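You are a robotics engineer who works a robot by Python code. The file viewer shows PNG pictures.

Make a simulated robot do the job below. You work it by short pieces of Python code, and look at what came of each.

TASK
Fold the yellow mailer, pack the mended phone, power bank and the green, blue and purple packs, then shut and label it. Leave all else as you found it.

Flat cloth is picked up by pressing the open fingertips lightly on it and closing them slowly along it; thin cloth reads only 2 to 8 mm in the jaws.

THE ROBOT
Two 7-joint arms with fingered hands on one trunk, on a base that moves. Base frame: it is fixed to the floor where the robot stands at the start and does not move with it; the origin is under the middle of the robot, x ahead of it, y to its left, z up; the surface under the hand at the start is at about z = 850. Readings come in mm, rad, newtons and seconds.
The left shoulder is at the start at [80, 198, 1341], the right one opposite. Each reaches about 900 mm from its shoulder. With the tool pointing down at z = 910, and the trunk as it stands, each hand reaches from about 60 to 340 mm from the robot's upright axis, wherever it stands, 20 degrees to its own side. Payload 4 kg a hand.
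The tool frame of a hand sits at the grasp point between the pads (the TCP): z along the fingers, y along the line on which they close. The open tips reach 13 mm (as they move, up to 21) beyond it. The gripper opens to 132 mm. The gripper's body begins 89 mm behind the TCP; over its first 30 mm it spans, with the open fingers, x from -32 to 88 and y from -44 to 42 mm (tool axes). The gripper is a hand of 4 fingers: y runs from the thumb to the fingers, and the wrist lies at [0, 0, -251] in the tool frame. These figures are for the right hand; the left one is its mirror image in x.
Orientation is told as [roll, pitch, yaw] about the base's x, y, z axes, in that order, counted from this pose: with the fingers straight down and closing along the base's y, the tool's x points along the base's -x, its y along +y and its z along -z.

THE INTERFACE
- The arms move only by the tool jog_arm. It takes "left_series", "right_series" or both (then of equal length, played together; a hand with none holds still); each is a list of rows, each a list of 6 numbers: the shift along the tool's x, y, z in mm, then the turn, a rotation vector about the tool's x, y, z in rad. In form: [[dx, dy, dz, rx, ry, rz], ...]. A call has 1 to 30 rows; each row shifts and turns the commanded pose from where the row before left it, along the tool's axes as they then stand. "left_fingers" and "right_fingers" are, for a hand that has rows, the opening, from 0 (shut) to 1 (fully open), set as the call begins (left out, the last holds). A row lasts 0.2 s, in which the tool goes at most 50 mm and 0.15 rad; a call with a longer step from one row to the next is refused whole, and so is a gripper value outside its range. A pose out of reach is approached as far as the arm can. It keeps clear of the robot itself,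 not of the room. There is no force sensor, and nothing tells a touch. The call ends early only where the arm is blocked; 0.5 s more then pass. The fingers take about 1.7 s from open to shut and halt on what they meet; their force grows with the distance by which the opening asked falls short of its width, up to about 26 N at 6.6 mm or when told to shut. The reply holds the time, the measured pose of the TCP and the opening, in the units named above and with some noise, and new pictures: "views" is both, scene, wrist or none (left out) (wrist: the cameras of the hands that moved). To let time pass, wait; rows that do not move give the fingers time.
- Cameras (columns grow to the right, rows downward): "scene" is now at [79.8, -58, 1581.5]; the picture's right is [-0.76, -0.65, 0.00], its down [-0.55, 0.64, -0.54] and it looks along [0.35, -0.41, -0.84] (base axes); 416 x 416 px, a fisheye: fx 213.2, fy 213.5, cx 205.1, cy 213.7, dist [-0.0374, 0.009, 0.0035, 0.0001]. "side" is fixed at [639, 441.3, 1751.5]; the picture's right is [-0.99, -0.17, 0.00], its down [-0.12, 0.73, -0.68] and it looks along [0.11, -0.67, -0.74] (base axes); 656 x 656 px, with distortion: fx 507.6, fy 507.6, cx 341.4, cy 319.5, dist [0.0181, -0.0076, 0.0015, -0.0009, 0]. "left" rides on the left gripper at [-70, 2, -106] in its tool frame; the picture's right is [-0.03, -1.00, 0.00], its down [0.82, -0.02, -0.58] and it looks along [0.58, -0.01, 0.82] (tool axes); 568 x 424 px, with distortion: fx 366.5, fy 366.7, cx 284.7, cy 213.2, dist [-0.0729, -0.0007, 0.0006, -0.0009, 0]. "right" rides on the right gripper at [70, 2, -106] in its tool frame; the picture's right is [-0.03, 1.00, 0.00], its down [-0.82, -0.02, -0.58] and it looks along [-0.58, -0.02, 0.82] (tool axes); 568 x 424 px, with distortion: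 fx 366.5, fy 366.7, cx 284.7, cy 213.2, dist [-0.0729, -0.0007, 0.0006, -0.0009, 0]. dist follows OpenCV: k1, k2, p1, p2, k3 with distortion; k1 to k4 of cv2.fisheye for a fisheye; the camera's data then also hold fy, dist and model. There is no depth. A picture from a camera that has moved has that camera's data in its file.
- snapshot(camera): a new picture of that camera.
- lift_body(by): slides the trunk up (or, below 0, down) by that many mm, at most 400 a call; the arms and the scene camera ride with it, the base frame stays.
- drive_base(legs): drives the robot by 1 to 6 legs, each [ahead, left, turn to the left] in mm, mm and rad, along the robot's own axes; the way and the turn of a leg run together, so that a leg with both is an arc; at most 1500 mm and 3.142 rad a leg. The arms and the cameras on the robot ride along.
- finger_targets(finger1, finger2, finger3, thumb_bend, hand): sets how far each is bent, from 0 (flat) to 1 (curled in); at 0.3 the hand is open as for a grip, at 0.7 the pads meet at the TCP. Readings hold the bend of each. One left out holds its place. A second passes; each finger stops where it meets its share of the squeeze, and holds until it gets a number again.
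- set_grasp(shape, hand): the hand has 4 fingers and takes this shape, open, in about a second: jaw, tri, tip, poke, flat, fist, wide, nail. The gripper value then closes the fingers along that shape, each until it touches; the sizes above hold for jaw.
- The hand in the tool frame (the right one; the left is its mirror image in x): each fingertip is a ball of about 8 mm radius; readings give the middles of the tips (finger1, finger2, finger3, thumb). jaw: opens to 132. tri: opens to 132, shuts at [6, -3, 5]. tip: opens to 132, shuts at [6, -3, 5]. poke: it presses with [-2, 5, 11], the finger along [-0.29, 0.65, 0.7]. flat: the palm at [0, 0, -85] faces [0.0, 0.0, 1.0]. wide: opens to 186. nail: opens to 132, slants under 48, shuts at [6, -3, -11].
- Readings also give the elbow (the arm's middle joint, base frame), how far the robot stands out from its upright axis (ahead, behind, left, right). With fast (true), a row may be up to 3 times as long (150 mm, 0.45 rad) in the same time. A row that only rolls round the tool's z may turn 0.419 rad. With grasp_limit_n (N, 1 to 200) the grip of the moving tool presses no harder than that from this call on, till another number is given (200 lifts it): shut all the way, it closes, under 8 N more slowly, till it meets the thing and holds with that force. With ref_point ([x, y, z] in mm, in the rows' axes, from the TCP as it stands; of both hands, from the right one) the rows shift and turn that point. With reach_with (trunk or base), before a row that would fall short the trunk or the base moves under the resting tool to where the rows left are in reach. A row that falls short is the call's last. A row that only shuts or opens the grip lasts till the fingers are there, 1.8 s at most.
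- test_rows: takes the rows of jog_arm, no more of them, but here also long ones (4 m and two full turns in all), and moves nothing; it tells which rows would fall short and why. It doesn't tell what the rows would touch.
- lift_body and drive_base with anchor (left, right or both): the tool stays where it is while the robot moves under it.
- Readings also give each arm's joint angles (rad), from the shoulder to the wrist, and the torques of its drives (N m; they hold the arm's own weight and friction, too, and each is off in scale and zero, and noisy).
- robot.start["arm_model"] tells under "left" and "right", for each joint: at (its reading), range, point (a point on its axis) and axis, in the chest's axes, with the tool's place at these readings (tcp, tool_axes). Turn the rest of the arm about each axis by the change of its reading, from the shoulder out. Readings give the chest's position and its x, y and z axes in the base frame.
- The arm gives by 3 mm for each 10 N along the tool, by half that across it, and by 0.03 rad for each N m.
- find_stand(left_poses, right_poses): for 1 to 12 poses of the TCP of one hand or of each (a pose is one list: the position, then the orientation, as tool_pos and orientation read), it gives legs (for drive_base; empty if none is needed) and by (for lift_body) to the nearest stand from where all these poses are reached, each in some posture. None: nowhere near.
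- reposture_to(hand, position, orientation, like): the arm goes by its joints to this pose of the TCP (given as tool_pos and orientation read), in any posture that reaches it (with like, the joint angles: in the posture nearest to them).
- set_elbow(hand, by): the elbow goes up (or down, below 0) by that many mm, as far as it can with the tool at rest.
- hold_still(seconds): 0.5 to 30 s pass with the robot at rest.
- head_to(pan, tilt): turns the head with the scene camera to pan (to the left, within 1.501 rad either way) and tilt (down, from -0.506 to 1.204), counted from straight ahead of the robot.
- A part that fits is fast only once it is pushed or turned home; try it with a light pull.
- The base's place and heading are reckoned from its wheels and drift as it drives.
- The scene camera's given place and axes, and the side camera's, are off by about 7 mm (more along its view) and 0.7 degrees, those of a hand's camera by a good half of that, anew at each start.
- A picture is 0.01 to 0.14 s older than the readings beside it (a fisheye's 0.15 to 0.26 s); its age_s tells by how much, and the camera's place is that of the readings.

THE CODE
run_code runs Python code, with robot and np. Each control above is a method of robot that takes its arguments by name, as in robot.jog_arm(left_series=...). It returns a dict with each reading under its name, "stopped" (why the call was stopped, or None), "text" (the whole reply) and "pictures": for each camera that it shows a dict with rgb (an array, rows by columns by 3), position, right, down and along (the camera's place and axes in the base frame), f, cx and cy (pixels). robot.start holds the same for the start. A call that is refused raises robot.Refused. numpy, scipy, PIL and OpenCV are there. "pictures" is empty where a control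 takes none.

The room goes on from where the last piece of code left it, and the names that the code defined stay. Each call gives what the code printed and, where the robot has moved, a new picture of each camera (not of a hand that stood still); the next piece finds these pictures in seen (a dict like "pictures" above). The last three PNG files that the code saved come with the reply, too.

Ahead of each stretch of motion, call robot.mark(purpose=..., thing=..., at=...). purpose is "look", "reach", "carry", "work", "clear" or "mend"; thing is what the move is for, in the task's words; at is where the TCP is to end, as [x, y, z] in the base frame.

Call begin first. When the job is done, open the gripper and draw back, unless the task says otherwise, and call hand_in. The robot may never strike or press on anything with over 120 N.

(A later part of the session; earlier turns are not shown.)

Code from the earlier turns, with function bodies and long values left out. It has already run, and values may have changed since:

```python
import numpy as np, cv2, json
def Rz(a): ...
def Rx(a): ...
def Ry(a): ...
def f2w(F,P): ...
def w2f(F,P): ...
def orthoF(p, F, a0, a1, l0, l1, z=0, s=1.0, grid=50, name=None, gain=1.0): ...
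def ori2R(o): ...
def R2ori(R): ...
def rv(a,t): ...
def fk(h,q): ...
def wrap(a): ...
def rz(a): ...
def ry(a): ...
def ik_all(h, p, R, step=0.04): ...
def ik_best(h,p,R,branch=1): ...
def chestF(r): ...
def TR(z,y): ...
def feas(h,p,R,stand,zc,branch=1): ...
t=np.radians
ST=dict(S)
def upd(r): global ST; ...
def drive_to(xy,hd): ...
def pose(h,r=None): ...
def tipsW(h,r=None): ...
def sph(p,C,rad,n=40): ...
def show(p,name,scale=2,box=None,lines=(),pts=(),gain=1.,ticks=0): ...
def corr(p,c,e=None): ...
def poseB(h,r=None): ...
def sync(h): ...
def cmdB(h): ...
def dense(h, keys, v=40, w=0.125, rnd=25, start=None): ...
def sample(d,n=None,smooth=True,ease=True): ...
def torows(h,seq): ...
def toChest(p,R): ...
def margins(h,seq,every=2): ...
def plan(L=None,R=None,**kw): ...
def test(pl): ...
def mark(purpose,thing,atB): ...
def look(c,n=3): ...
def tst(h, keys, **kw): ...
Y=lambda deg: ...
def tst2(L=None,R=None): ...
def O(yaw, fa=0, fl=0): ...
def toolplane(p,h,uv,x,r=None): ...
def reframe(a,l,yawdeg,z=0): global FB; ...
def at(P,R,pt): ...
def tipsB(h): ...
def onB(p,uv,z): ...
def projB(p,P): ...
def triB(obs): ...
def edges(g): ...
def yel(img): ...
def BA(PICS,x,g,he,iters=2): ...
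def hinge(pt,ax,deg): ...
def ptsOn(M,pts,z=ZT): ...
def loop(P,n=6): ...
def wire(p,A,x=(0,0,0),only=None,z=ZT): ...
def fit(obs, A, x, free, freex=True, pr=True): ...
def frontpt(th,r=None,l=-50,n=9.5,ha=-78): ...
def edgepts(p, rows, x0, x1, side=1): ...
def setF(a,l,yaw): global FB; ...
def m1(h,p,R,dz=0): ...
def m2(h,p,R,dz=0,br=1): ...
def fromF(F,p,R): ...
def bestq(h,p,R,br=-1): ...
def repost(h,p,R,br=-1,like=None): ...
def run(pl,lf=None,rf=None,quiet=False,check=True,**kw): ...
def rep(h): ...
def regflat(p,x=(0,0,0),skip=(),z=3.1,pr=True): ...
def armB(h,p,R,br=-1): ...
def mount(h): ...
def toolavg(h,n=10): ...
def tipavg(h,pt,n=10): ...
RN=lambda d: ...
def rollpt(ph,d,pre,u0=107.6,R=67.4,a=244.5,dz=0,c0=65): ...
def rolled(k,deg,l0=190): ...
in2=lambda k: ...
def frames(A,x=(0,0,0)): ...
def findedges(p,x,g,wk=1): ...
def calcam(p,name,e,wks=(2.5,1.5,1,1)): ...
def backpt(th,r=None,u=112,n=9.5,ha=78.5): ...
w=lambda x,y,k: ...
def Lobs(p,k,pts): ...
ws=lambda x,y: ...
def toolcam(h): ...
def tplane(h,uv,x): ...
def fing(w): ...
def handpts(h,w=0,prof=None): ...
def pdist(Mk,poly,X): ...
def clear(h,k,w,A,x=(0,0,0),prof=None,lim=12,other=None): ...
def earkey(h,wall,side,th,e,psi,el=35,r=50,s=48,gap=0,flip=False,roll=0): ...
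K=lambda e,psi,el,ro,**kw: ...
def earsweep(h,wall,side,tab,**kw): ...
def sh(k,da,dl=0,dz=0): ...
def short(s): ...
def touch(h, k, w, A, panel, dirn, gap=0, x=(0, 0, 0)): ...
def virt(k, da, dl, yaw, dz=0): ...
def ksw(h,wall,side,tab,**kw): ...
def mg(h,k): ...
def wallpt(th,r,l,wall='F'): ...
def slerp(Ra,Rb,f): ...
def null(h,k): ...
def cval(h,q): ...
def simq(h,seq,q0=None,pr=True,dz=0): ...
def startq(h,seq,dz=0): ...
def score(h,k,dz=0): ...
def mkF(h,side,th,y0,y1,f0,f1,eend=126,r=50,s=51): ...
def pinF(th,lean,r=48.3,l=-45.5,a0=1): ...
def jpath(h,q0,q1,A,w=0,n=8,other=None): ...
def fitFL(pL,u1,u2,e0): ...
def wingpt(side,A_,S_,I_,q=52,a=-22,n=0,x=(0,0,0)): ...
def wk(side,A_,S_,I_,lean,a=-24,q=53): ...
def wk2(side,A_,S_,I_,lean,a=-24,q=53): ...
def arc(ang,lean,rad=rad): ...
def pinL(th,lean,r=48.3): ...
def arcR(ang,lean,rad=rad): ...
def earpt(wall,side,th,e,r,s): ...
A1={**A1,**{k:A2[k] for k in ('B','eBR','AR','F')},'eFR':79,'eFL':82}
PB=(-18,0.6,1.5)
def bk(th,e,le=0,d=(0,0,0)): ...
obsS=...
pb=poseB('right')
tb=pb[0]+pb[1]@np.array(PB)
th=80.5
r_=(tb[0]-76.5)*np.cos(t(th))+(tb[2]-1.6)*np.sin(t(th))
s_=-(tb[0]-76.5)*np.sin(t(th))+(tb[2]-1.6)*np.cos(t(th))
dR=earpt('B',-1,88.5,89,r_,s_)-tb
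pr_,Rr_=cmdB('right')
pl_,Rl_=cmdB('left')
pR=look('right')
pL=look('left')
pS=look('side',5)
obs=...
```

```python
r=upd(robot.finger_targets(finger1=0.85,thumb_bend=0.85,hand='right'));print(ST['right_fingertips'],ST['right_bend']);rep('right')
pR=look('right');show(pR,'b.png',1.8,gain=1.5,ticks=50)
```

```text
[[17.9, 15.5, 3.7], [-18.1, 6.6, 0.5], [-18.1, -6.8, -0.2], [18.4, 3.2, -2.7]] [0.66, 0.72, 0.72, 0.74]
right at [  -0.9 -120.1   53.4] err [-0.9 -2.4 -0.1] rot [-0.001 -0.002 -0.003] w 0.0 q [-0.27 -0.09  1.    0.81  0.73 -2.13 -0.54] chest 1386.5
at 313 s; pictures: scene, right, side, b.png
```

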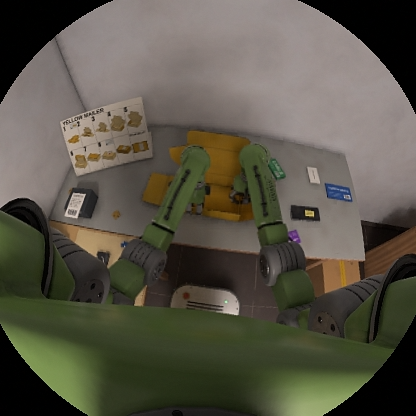

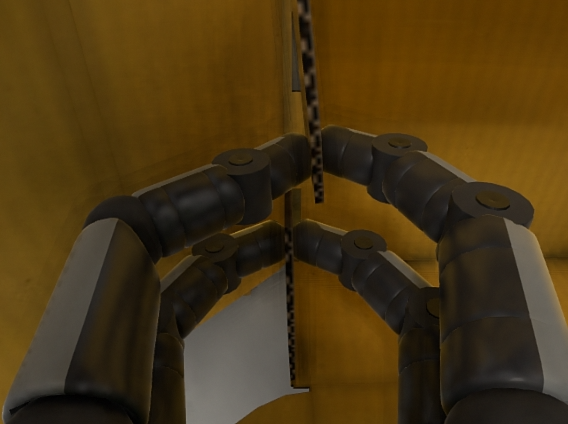

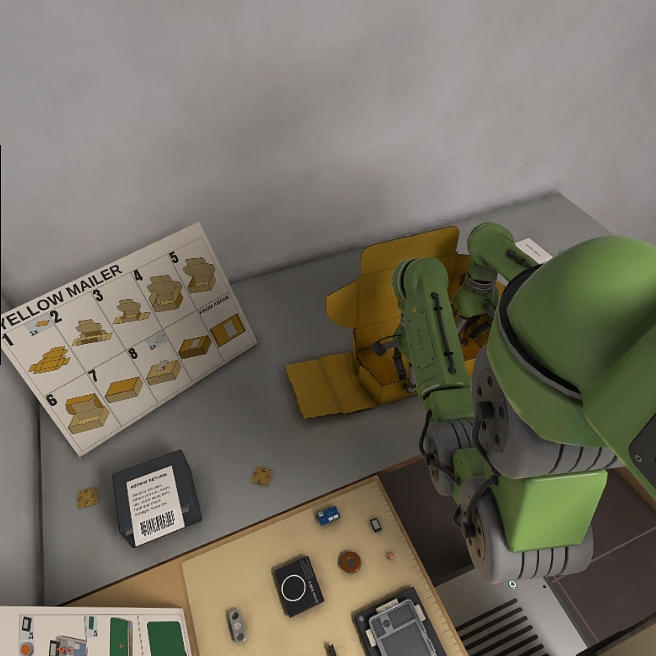

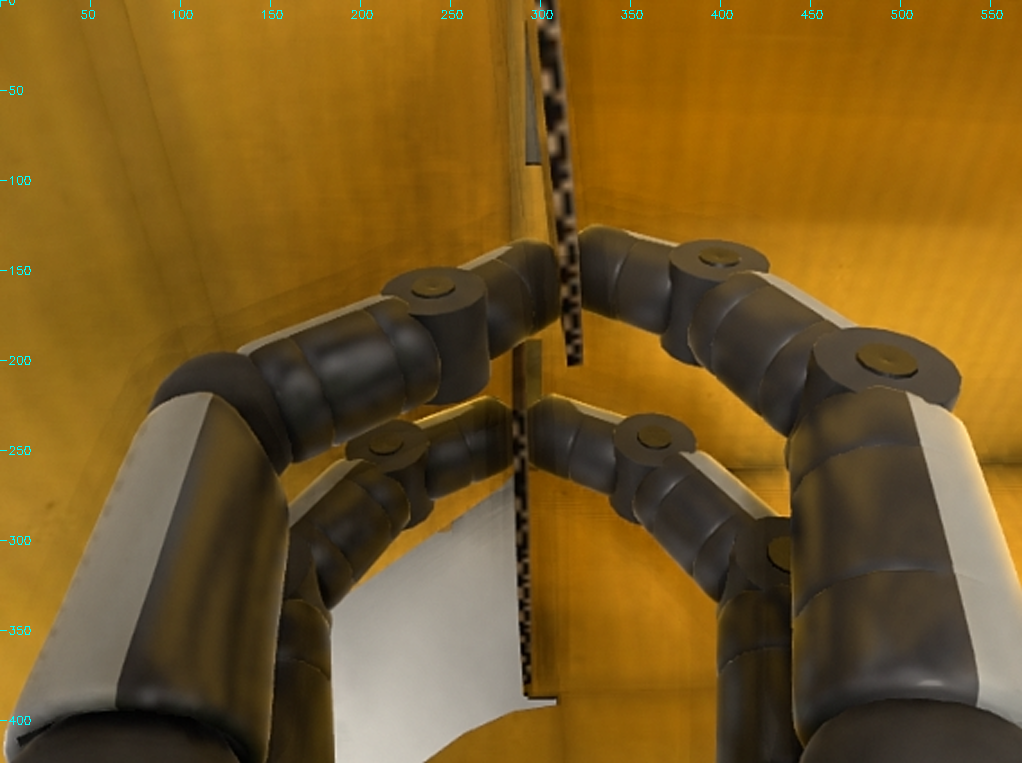

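```python
obs=[(pR,'eBR',(151,-117),(292,387)),(pR,'base',(-24.7,-114.7),(297,91)),(pR,'base',(24.7,-114.7),(297,188)),(pR,'dR',(154,-109),(308,390)),(pR,'base',((75,-100),(75,100)),(500,259)),(pR,'eFR',(-136.5,-189.7,1.6),(319,202)),(pR,'AR',((78,-120,0.3),(78,-197,0.3)),(200,325)),(pR,'AR',((-78,-197),(78,-197)),(82,60)),(pR,'SR',((-70,-205),(70,-205)),(52,60))]
A2,x2=fit(obs,{**A1,'B':86,'eBR':88,'F':86,'eFR':95,'AR':40},np.array([1.5,-1.3,-1.3]),['B','F','eFR','AR'])
show(pR,'b.png',1.8,gain=1.5,ticks=50,lines=wire(pR,A2,x2))
pS=look('side',5);show(pS,'a.png',6,box=(280,230,470,430),ticks=10,gain=1.4)
```

```text
x [ 2.6 -1.8 -1. ] {'B': 85.8, 'F': 82.9, 'eFR': 96.8, 'AR': 45.2} res [ 2.4 -1.  -3.6  0.9 -3.5  0.9  1.7  1.1  0.5  0.  -0.  -2.6  2.4  1. ]
at 313 s; pictures: b.png, a.png
```

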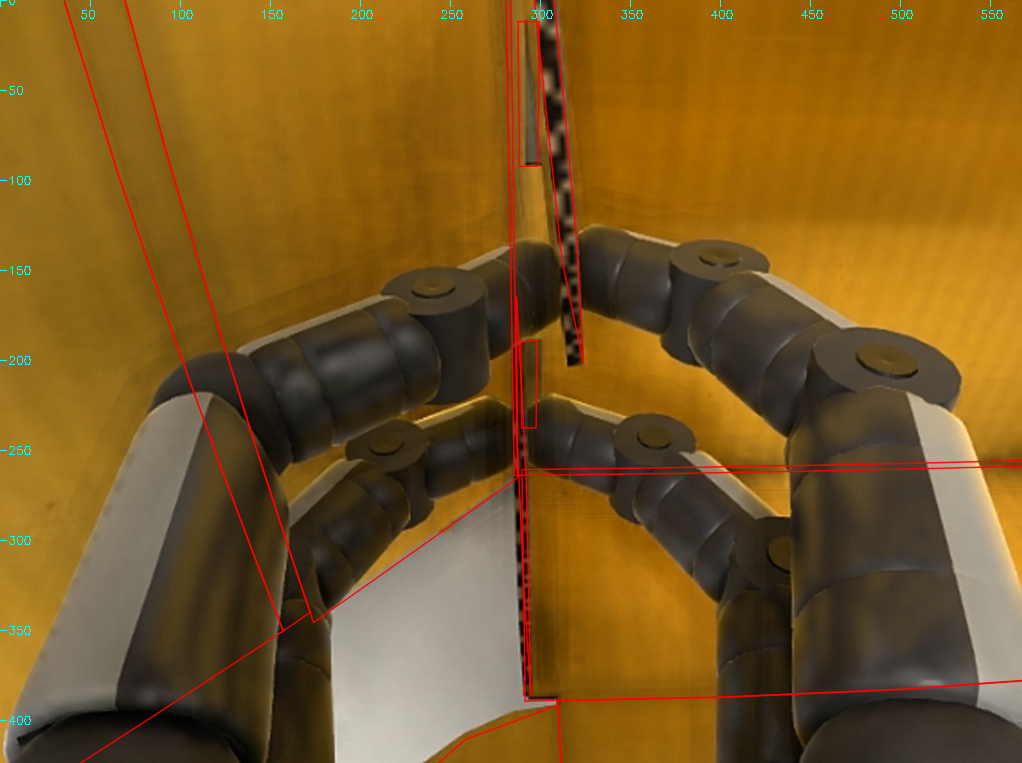

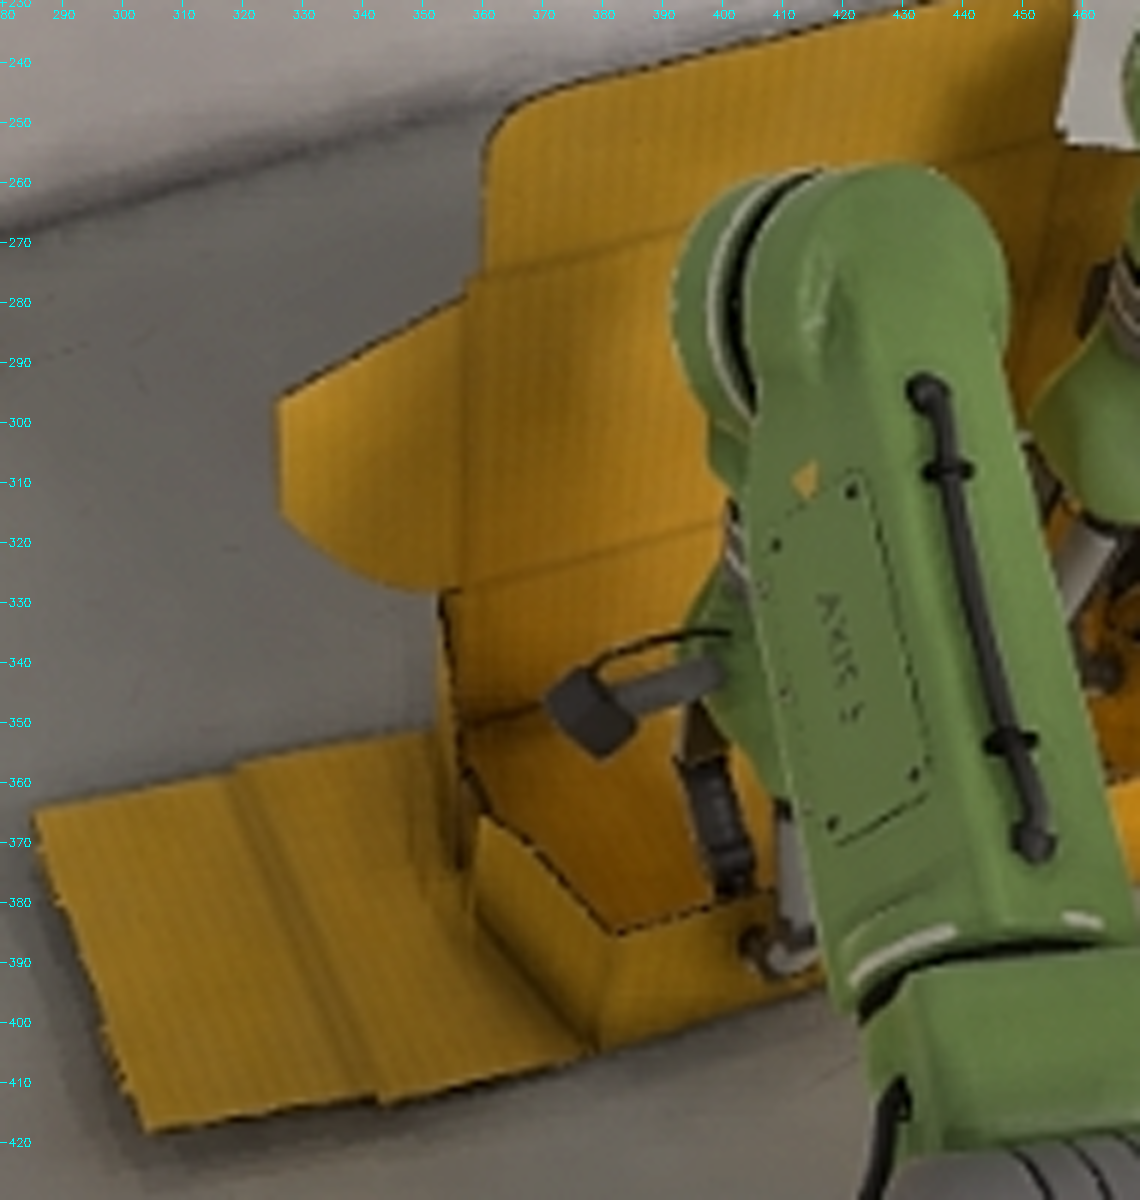

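```python
reframe(2,-1.5,-1.1)
A1={'F':85,'B':86,'eBR':89,'eFR':96,'eBL':74,'eFL':74,'AL':14,'AR':45}
pc,Rc=cmdB('left');Re=O(180,0,-8)
e0=at((0,153,56),Re,(0,-36,5))
Lk=[(pc+[0,0,1],Rc,0.7),(pc+[0,0,10],Rc,10),(pc+[0,3,44],Rc,20),(np.array([-45,85,108.]),slerp(Rc,Re,.5)),(e0[0]+[0,3,42],Re)]
pl=plan(L=Lk,w=0.135)
for k in pl['left']: print(k[0].round(),clear('left',k,55,A1,other=(cmdB('right'),0)))
simq('left',pl['left']+[e0])
mark('reach','yellow mailer: left ears',e0[0])
run(pl,lf=0.42)
pL=look('left');show(pL,'c.png',1.8,lines=wire(pL,A1),gain=1.3,ticks=50)
pR=look('right');show(pR,'b.png',1.8,gain=1.5,ticks=50,lines=wire(pR,A1))
```

```text
[-75.  47.  56.] 
[-75.  47.  56.] 
[-75.  47.  63.] 
[-75.  48.  81.] 
[-75.  50.  99.] 
[-74.  53. 102.] 
[-70.  58. 104.] 
[-65.  64. 106.] 
[-59.  71. 107.] 
[-52.  78. 108.] 
[-46.  84. 108.] 
[-40.  90. 108.] 
[-33.  96. 108.] 
[-26. 102. 108.] 
[-18. 108. 108.] 
[-10. 114. 108.] 
[ -3. 119. 108.] 
[ -0. 121. 108.] 
left margin 0.38 0.38 0.36 0.30 0.22 0.23 0.24 0.27 0.31 0.34 0.38 0.42 0.41 0.40 0.40 0.39 0.39 0.40 0.52 
   body 182 182 181 179 177 175 175 173 173 173 173 173 173 174 175 176 178 179 182 
   end [-0.01 -0.14  1.13  0.72  0.87 -2.12 -0.85]
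left at [ -1.1 122.7 109.2] err [-1.1  1.7  1.2] rot [-0.003  0.    -0.003] w 55.0 q [ 0.   -0.18  1.23  0.74  0.96 -2.26 -0.76] chest 1391.2
at 319 s; pictures: scene, left, side, c.png, b.png
```

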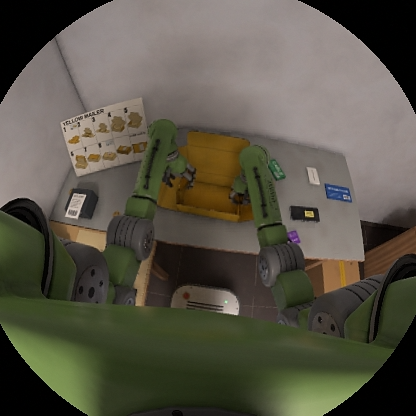

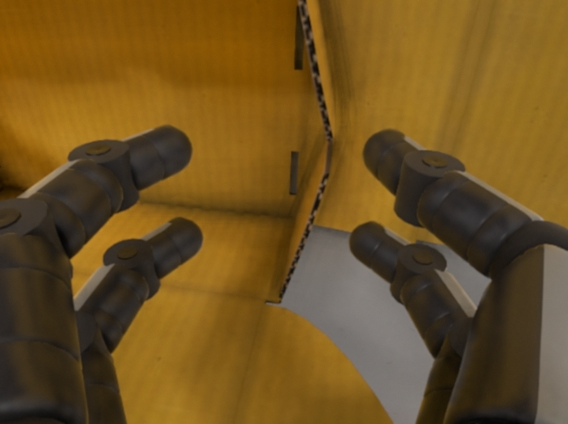

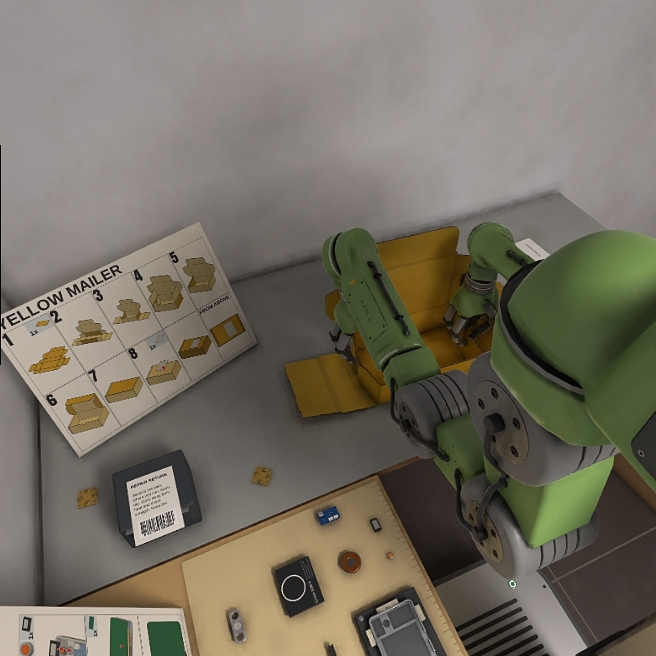

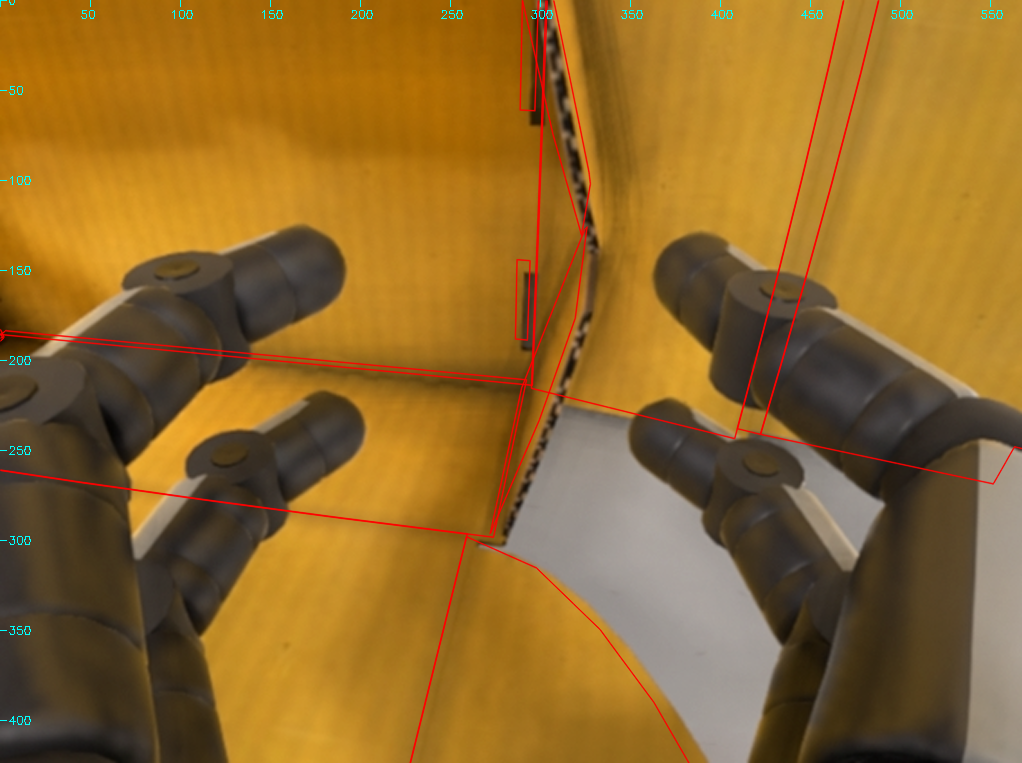

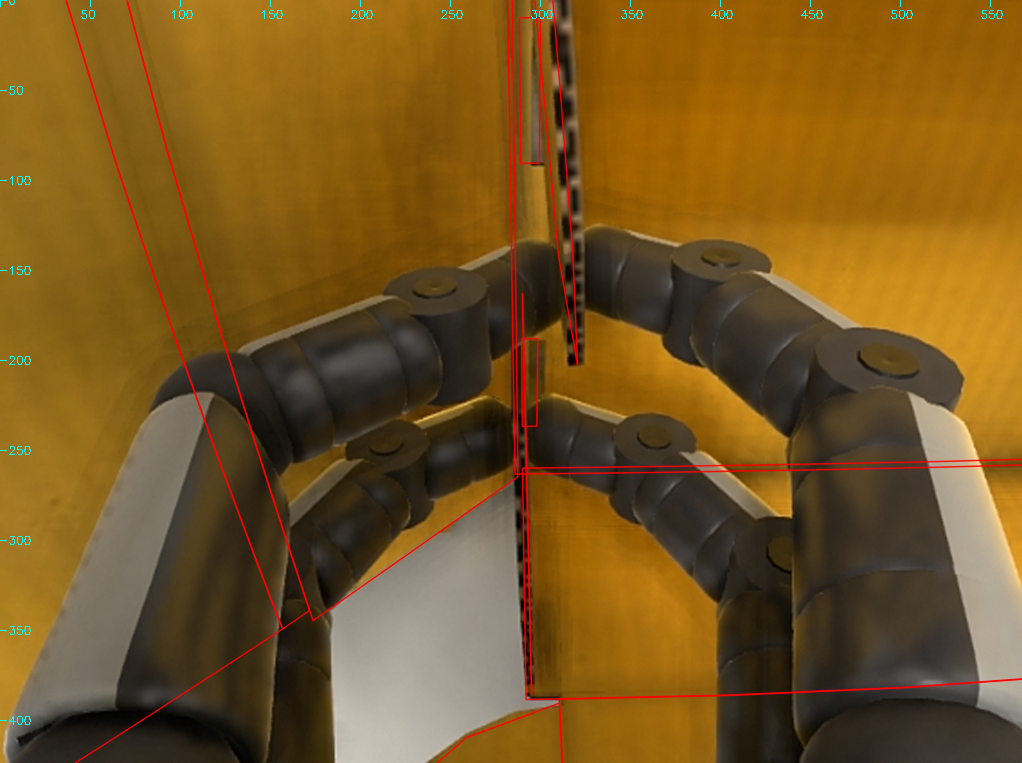

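```python
o=np.array([4.5,1.5,-1])
mark('work','yellow mailer: left ears',e0[0]+o+[0,-32,0])
run(plan(L=[(e0[0]+o+[0,2,14],Re,20),(e0[0]+o+[0,-4,0],Re,12),(e0[0]+o+[0,-32,0],Re,8)]))
pL=look('left');show(pL,'c.png',1.8,lines=wire(pL,{**A1,'eBL':93,'eFL':93,'AL':40},(4.5,3,0)),gain=1.3,ticks=50)
pS=look('side',5);show(pS,'a.png',5,box=(270,230,470,430),ticks=10,gain=1.4,lines=wire(pS,{**A1,'eBL':93,'eFL':93,'AL':40},(0,0,0)))
```

```text
left at [ 2. 87. 67.] err [-2.5 -0.5  2. ] rot [-0.001 -0.001 -0.003] w 55.3 q [-0.08 -0.14  1.1   0.74  0.86 -2.1  -0.8 ] chest 1391.2
at 321 s; pictures: scene, left, side, c.png, a.png
```

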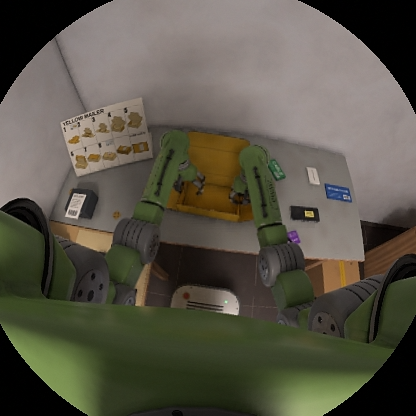

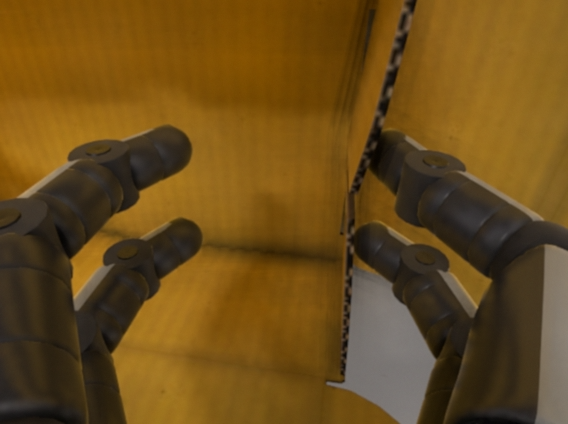

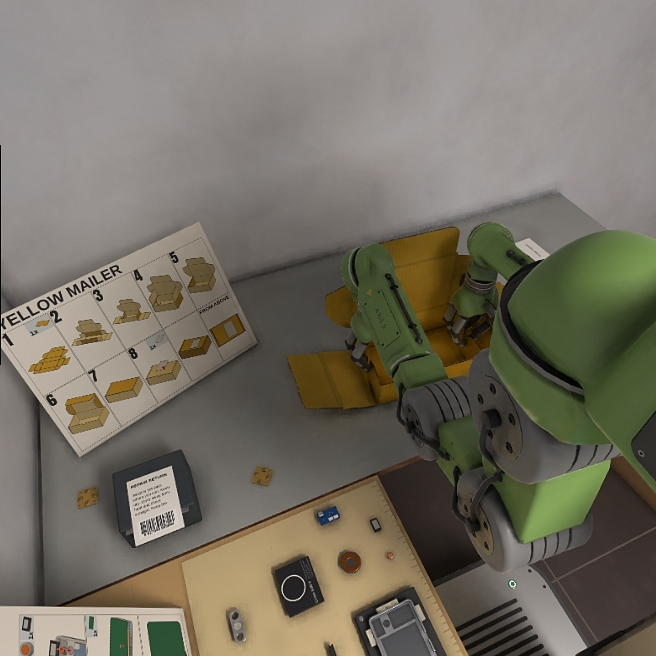

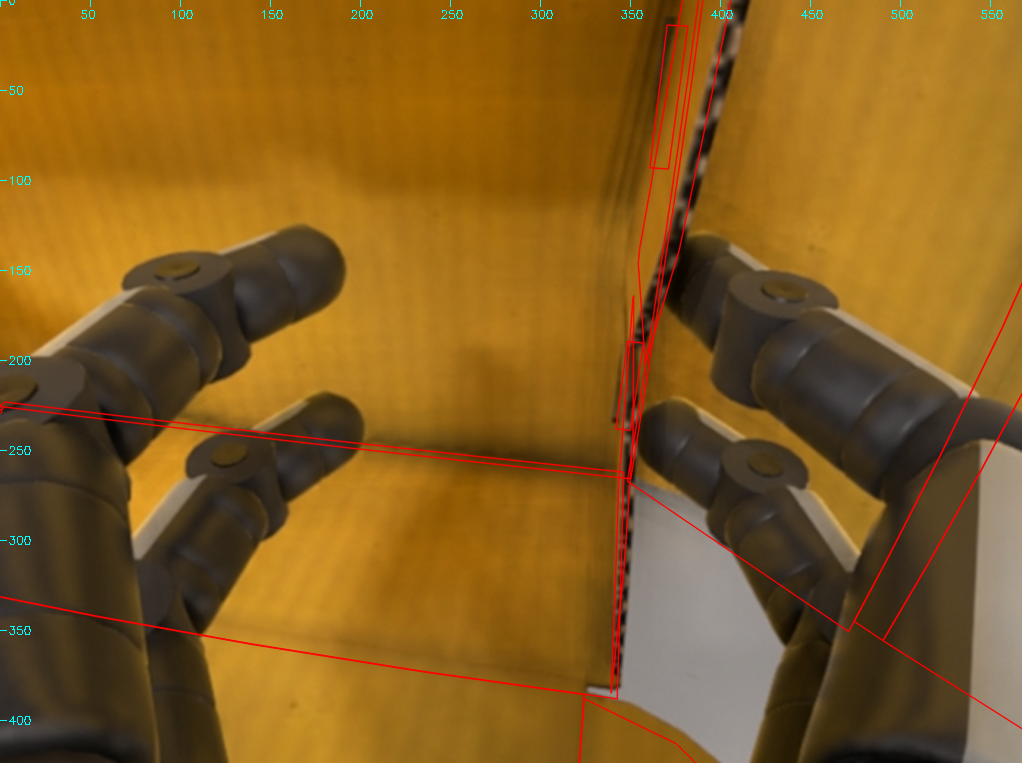

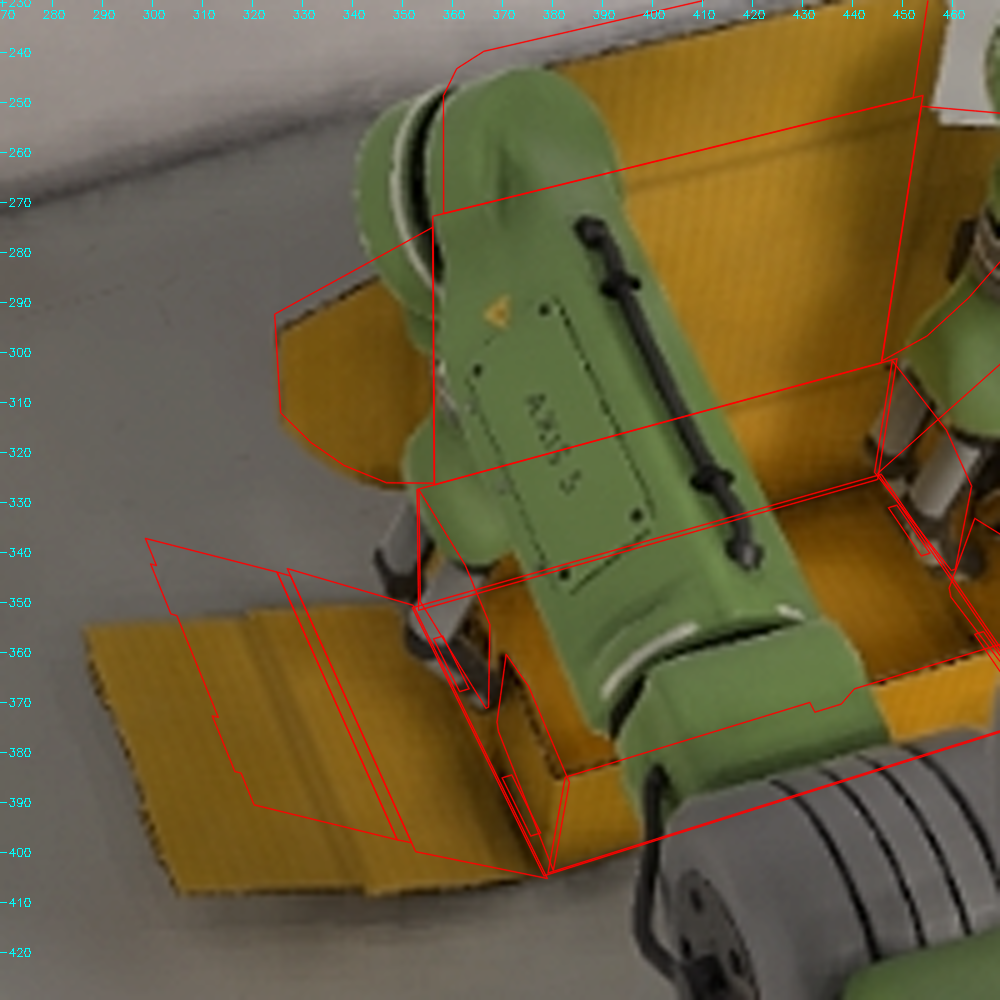

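```python
show(pS,'a.png',14,box=(345,340,415,415),ticks=5,gain=1.7)
show(pL,'c.png',4,box=(280,100,460,410),ticks=20,gain=1.6)
pR=look('right',5);show(pR,'b.png',1.8,gain=1.5,ticks=50,lines=wire(pR,A1))
```

```text
at 321 s; pictures: a.png, c.png, b.png
```

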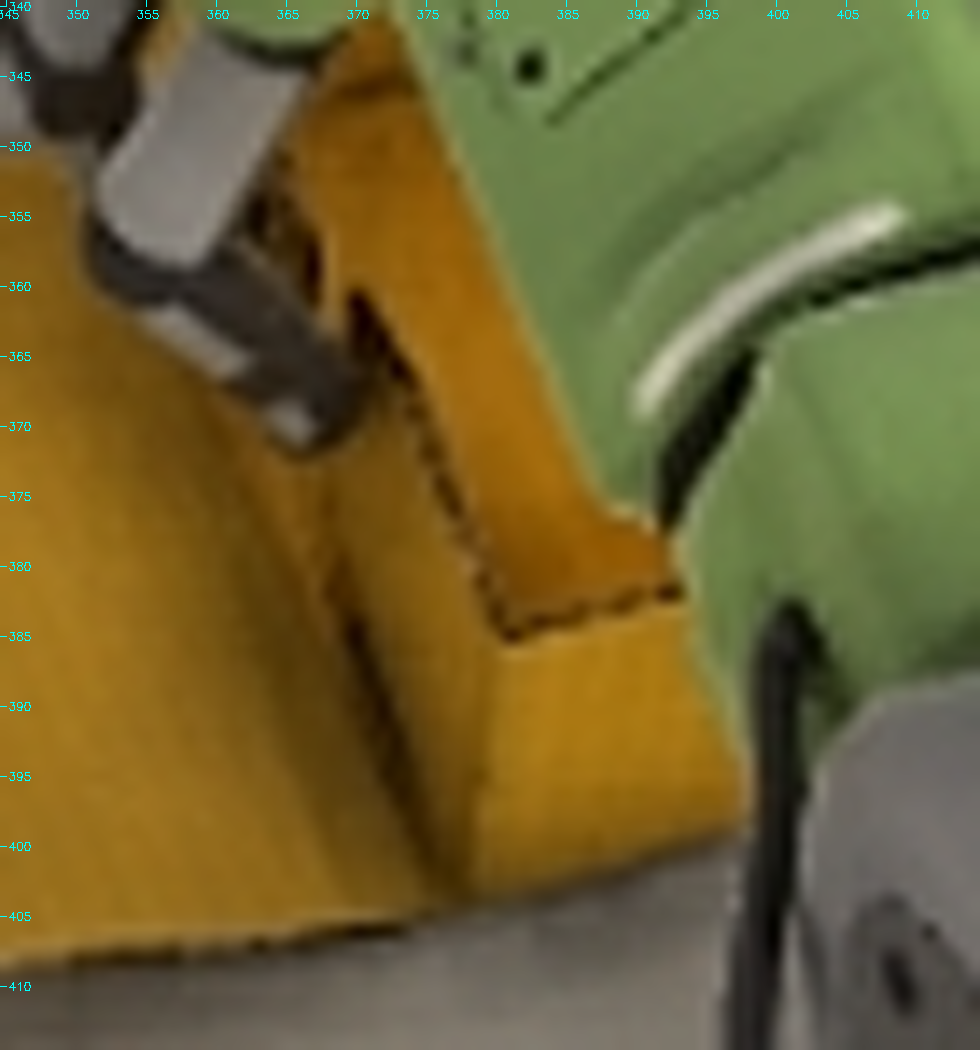

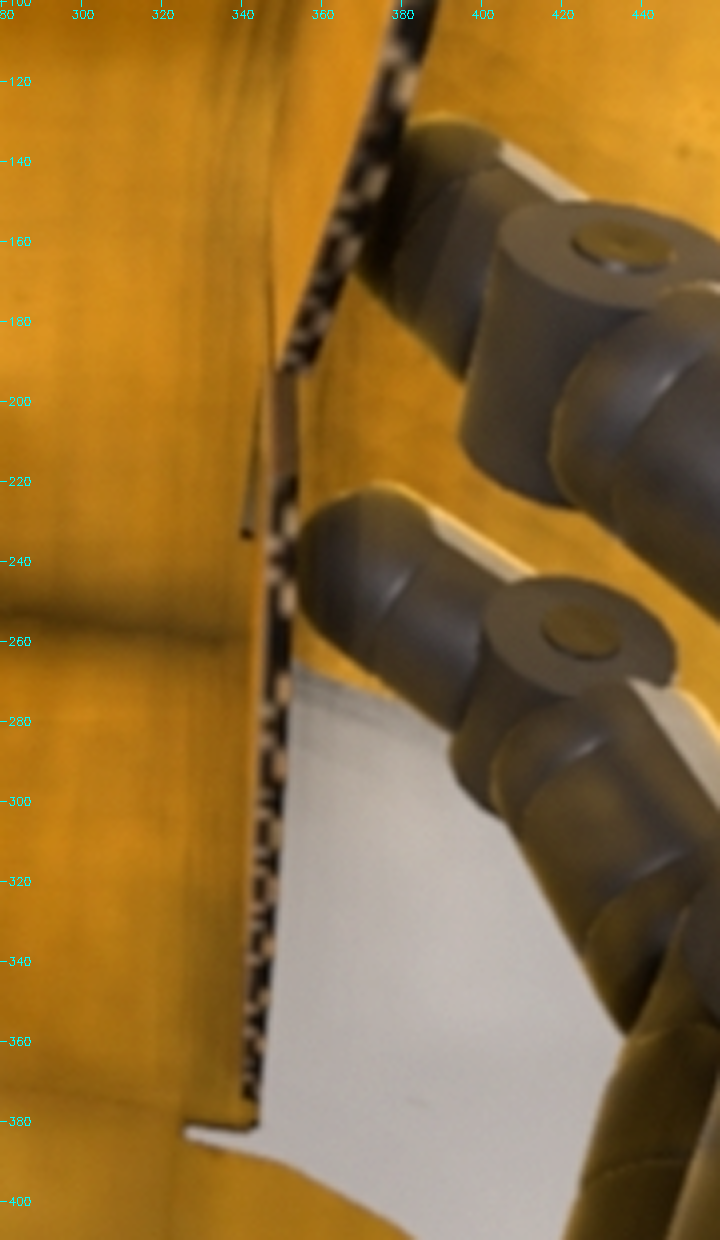

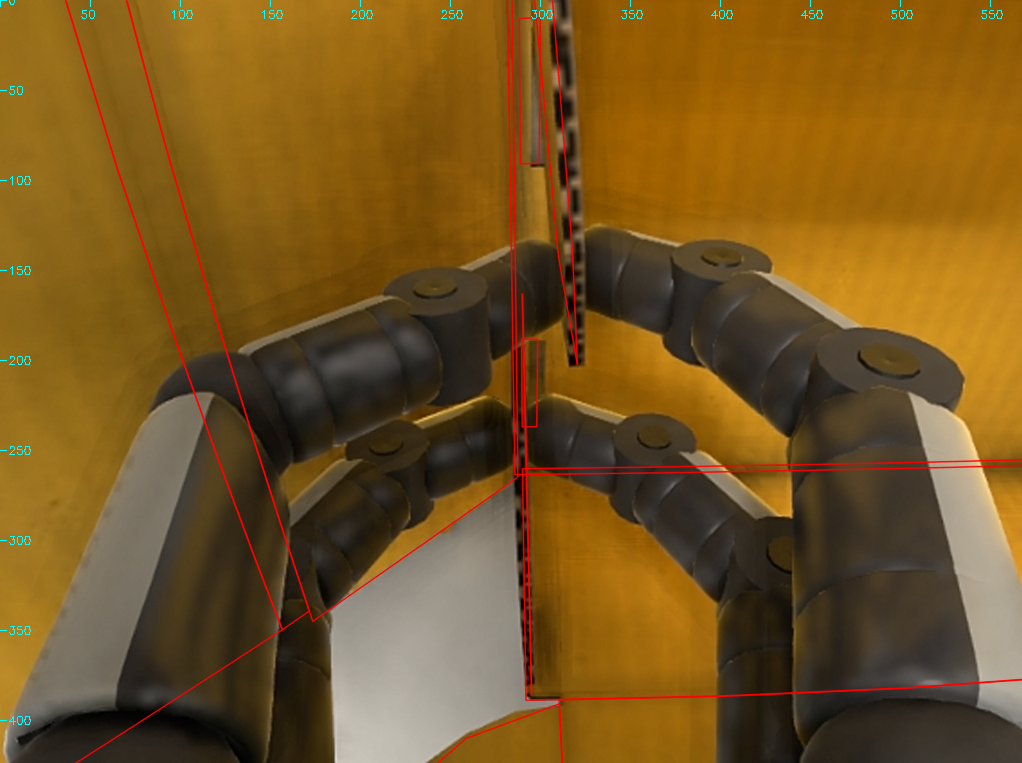

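```python
A1.update(AL=21,eBL=93,eFL=93,F=85,B=87)
sd=look('side');pr_=look('right');pl_=look('left')
c=projB(sd,[0,0,40]);print(c)
show(sd,'a.png',scale=4,box=(int(c[0])-130,int(c[1])-110,int(c[0])+130,int(c[1])+100))
show(pr_,'b.png',scale=2);show(pl_,'c.png',scale=2)
rep('left');rep('right');print(tipsB('left'));print(tipsB('right'))
```

```text
[[416.11222784 351.18632216]]
Traceback (most recent call last):
  File "code181", line 4, in <module>
    show(sd,'a.png',scale=4,box=(int(c[0])-130,int(c[1])-110,int(c[0])+130,int(c[1])+100))
                                 ~~~^^^^^^
TypeError: only length-1 arrays can be converted to Python scalars
at 321 s; pictures: none, as the robot has not moved
```

```python
c=c[0]
show(sd,'a.png',scale=4,box=(int(c[0])-130,int(c[1])-110,int(c[0])+130,int(c[1])+100))
show(pr_,'b.png',scale=2);show(pl_,'c.png',scale=2)
rep('left');rep('right');print(tipsB('left'));print(tipsB('right'))
```

```text
left at [ 2. 87. 67.] err [-2.5 -0.5  2. ] rot [-0.001 -0.001 -0.003] w 55.3 q [-0.08 -0.14  1.1   0.74  0.86 -2.1  -0.8 ] chest 1391.2
right at [  -0.7 -118.6   53.2] err [-0.9 -2.3 -0.3] rot [-0.002 -0.001 -0.003] w 0.0 q [-0.27 -0.08  0.96  0.85  0.74 -2.14 -0.54] chest 1391.2
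[[-16.07296329  50.49034241  66.1147954 ]
 [ 20.42560028  49.86862635  66.0235469 ]
 [ 19.63025921 122.32927669  57.0507221 ]
 [-17.57043084 122.13271854  57.05568206]]
[[ -18.88518227 -103.41766751   49.45110929]
 [  17.24836746 -111.7380895    52.70490126]
 [  17.46056217 -125.13498234   53.43169948]
 [ -19.19628285 -115.71133912   55.87519326]]
at 321 s; pictures: a.png, b.png, c.png
```

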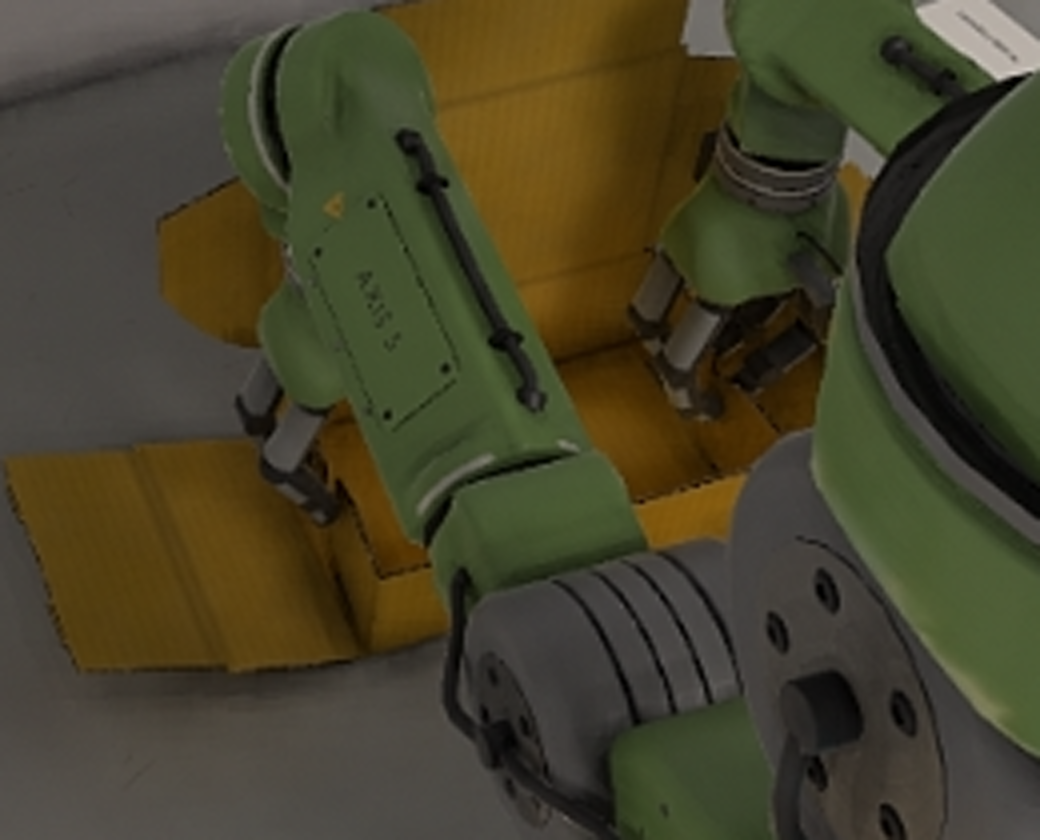

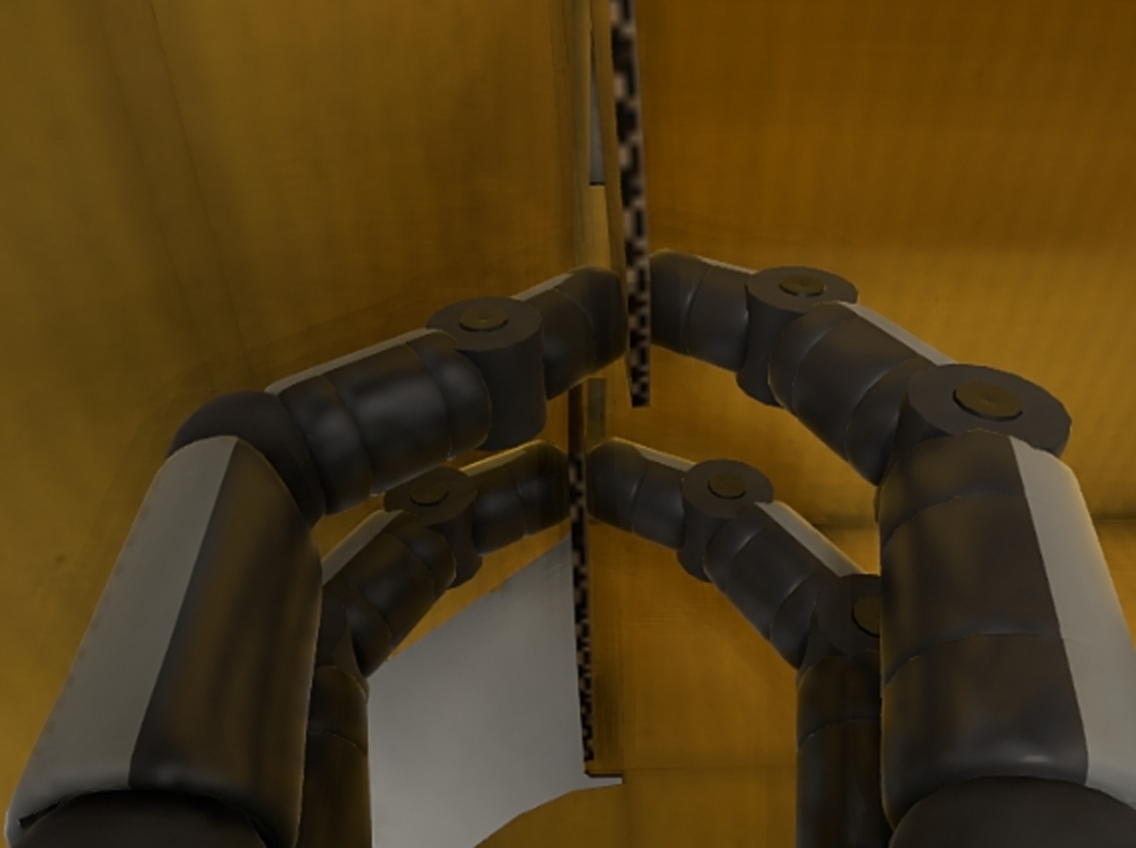

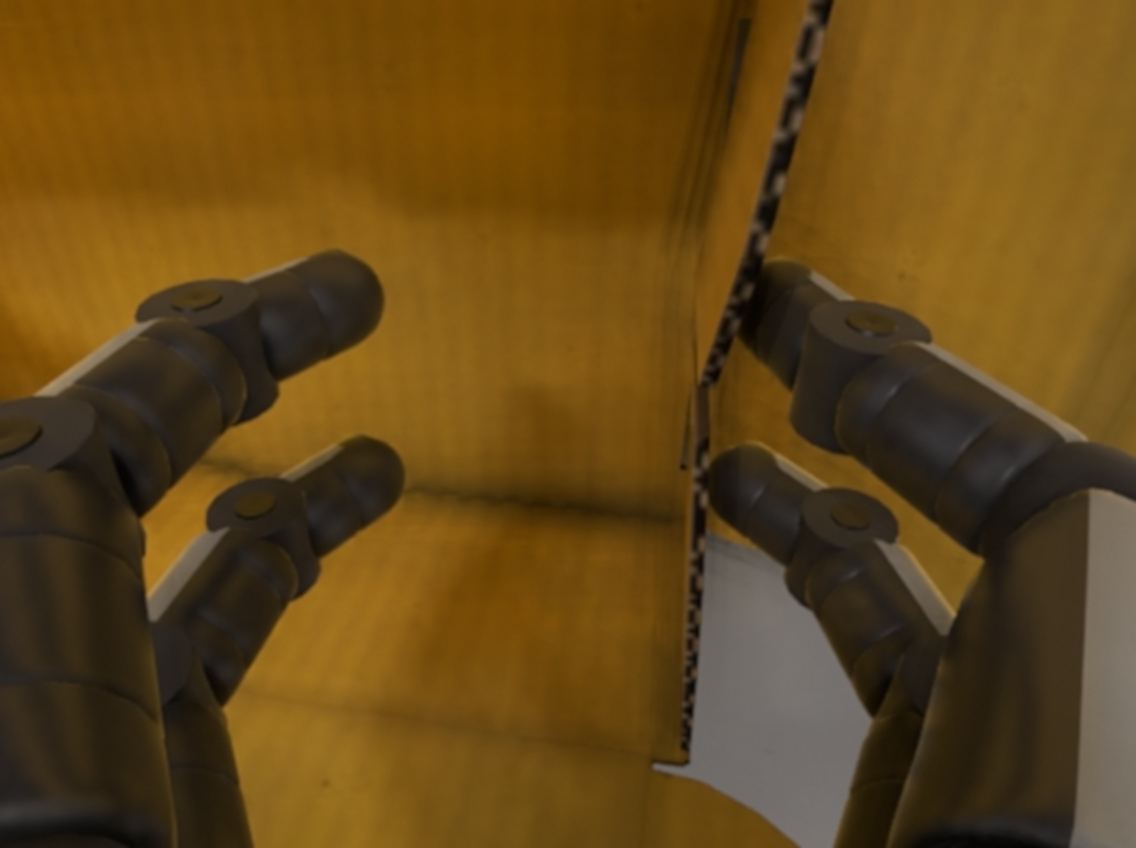

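```python
mark('reach','left ears of the mailer',(5.5,114.5,55))
run(plan(L=[((5.5,107,57),O(180,0,0))],v=8),lf=0.125)
print(tipsB('left').round(1))
pl_=look('left');show(pl_,'c.png',scale=2)
```

```text
left at [  1.9 107.4  57.5] err [-3.6  0.4  0.5] rot [ 0.002 -0.002 -0.003] w 19.9 q [-0.11 -0.12  1.07  0.74  0.71 -2.09 -0.78] chest 1391.2
[[-16.  100.4  56.9]
 [ 19.9 101.   57.1]
 [ 20.  123.3  55.3]
 [-17.1 118.7  55.2]]
at 322 s; pictures: scene, left, side, c.png
```

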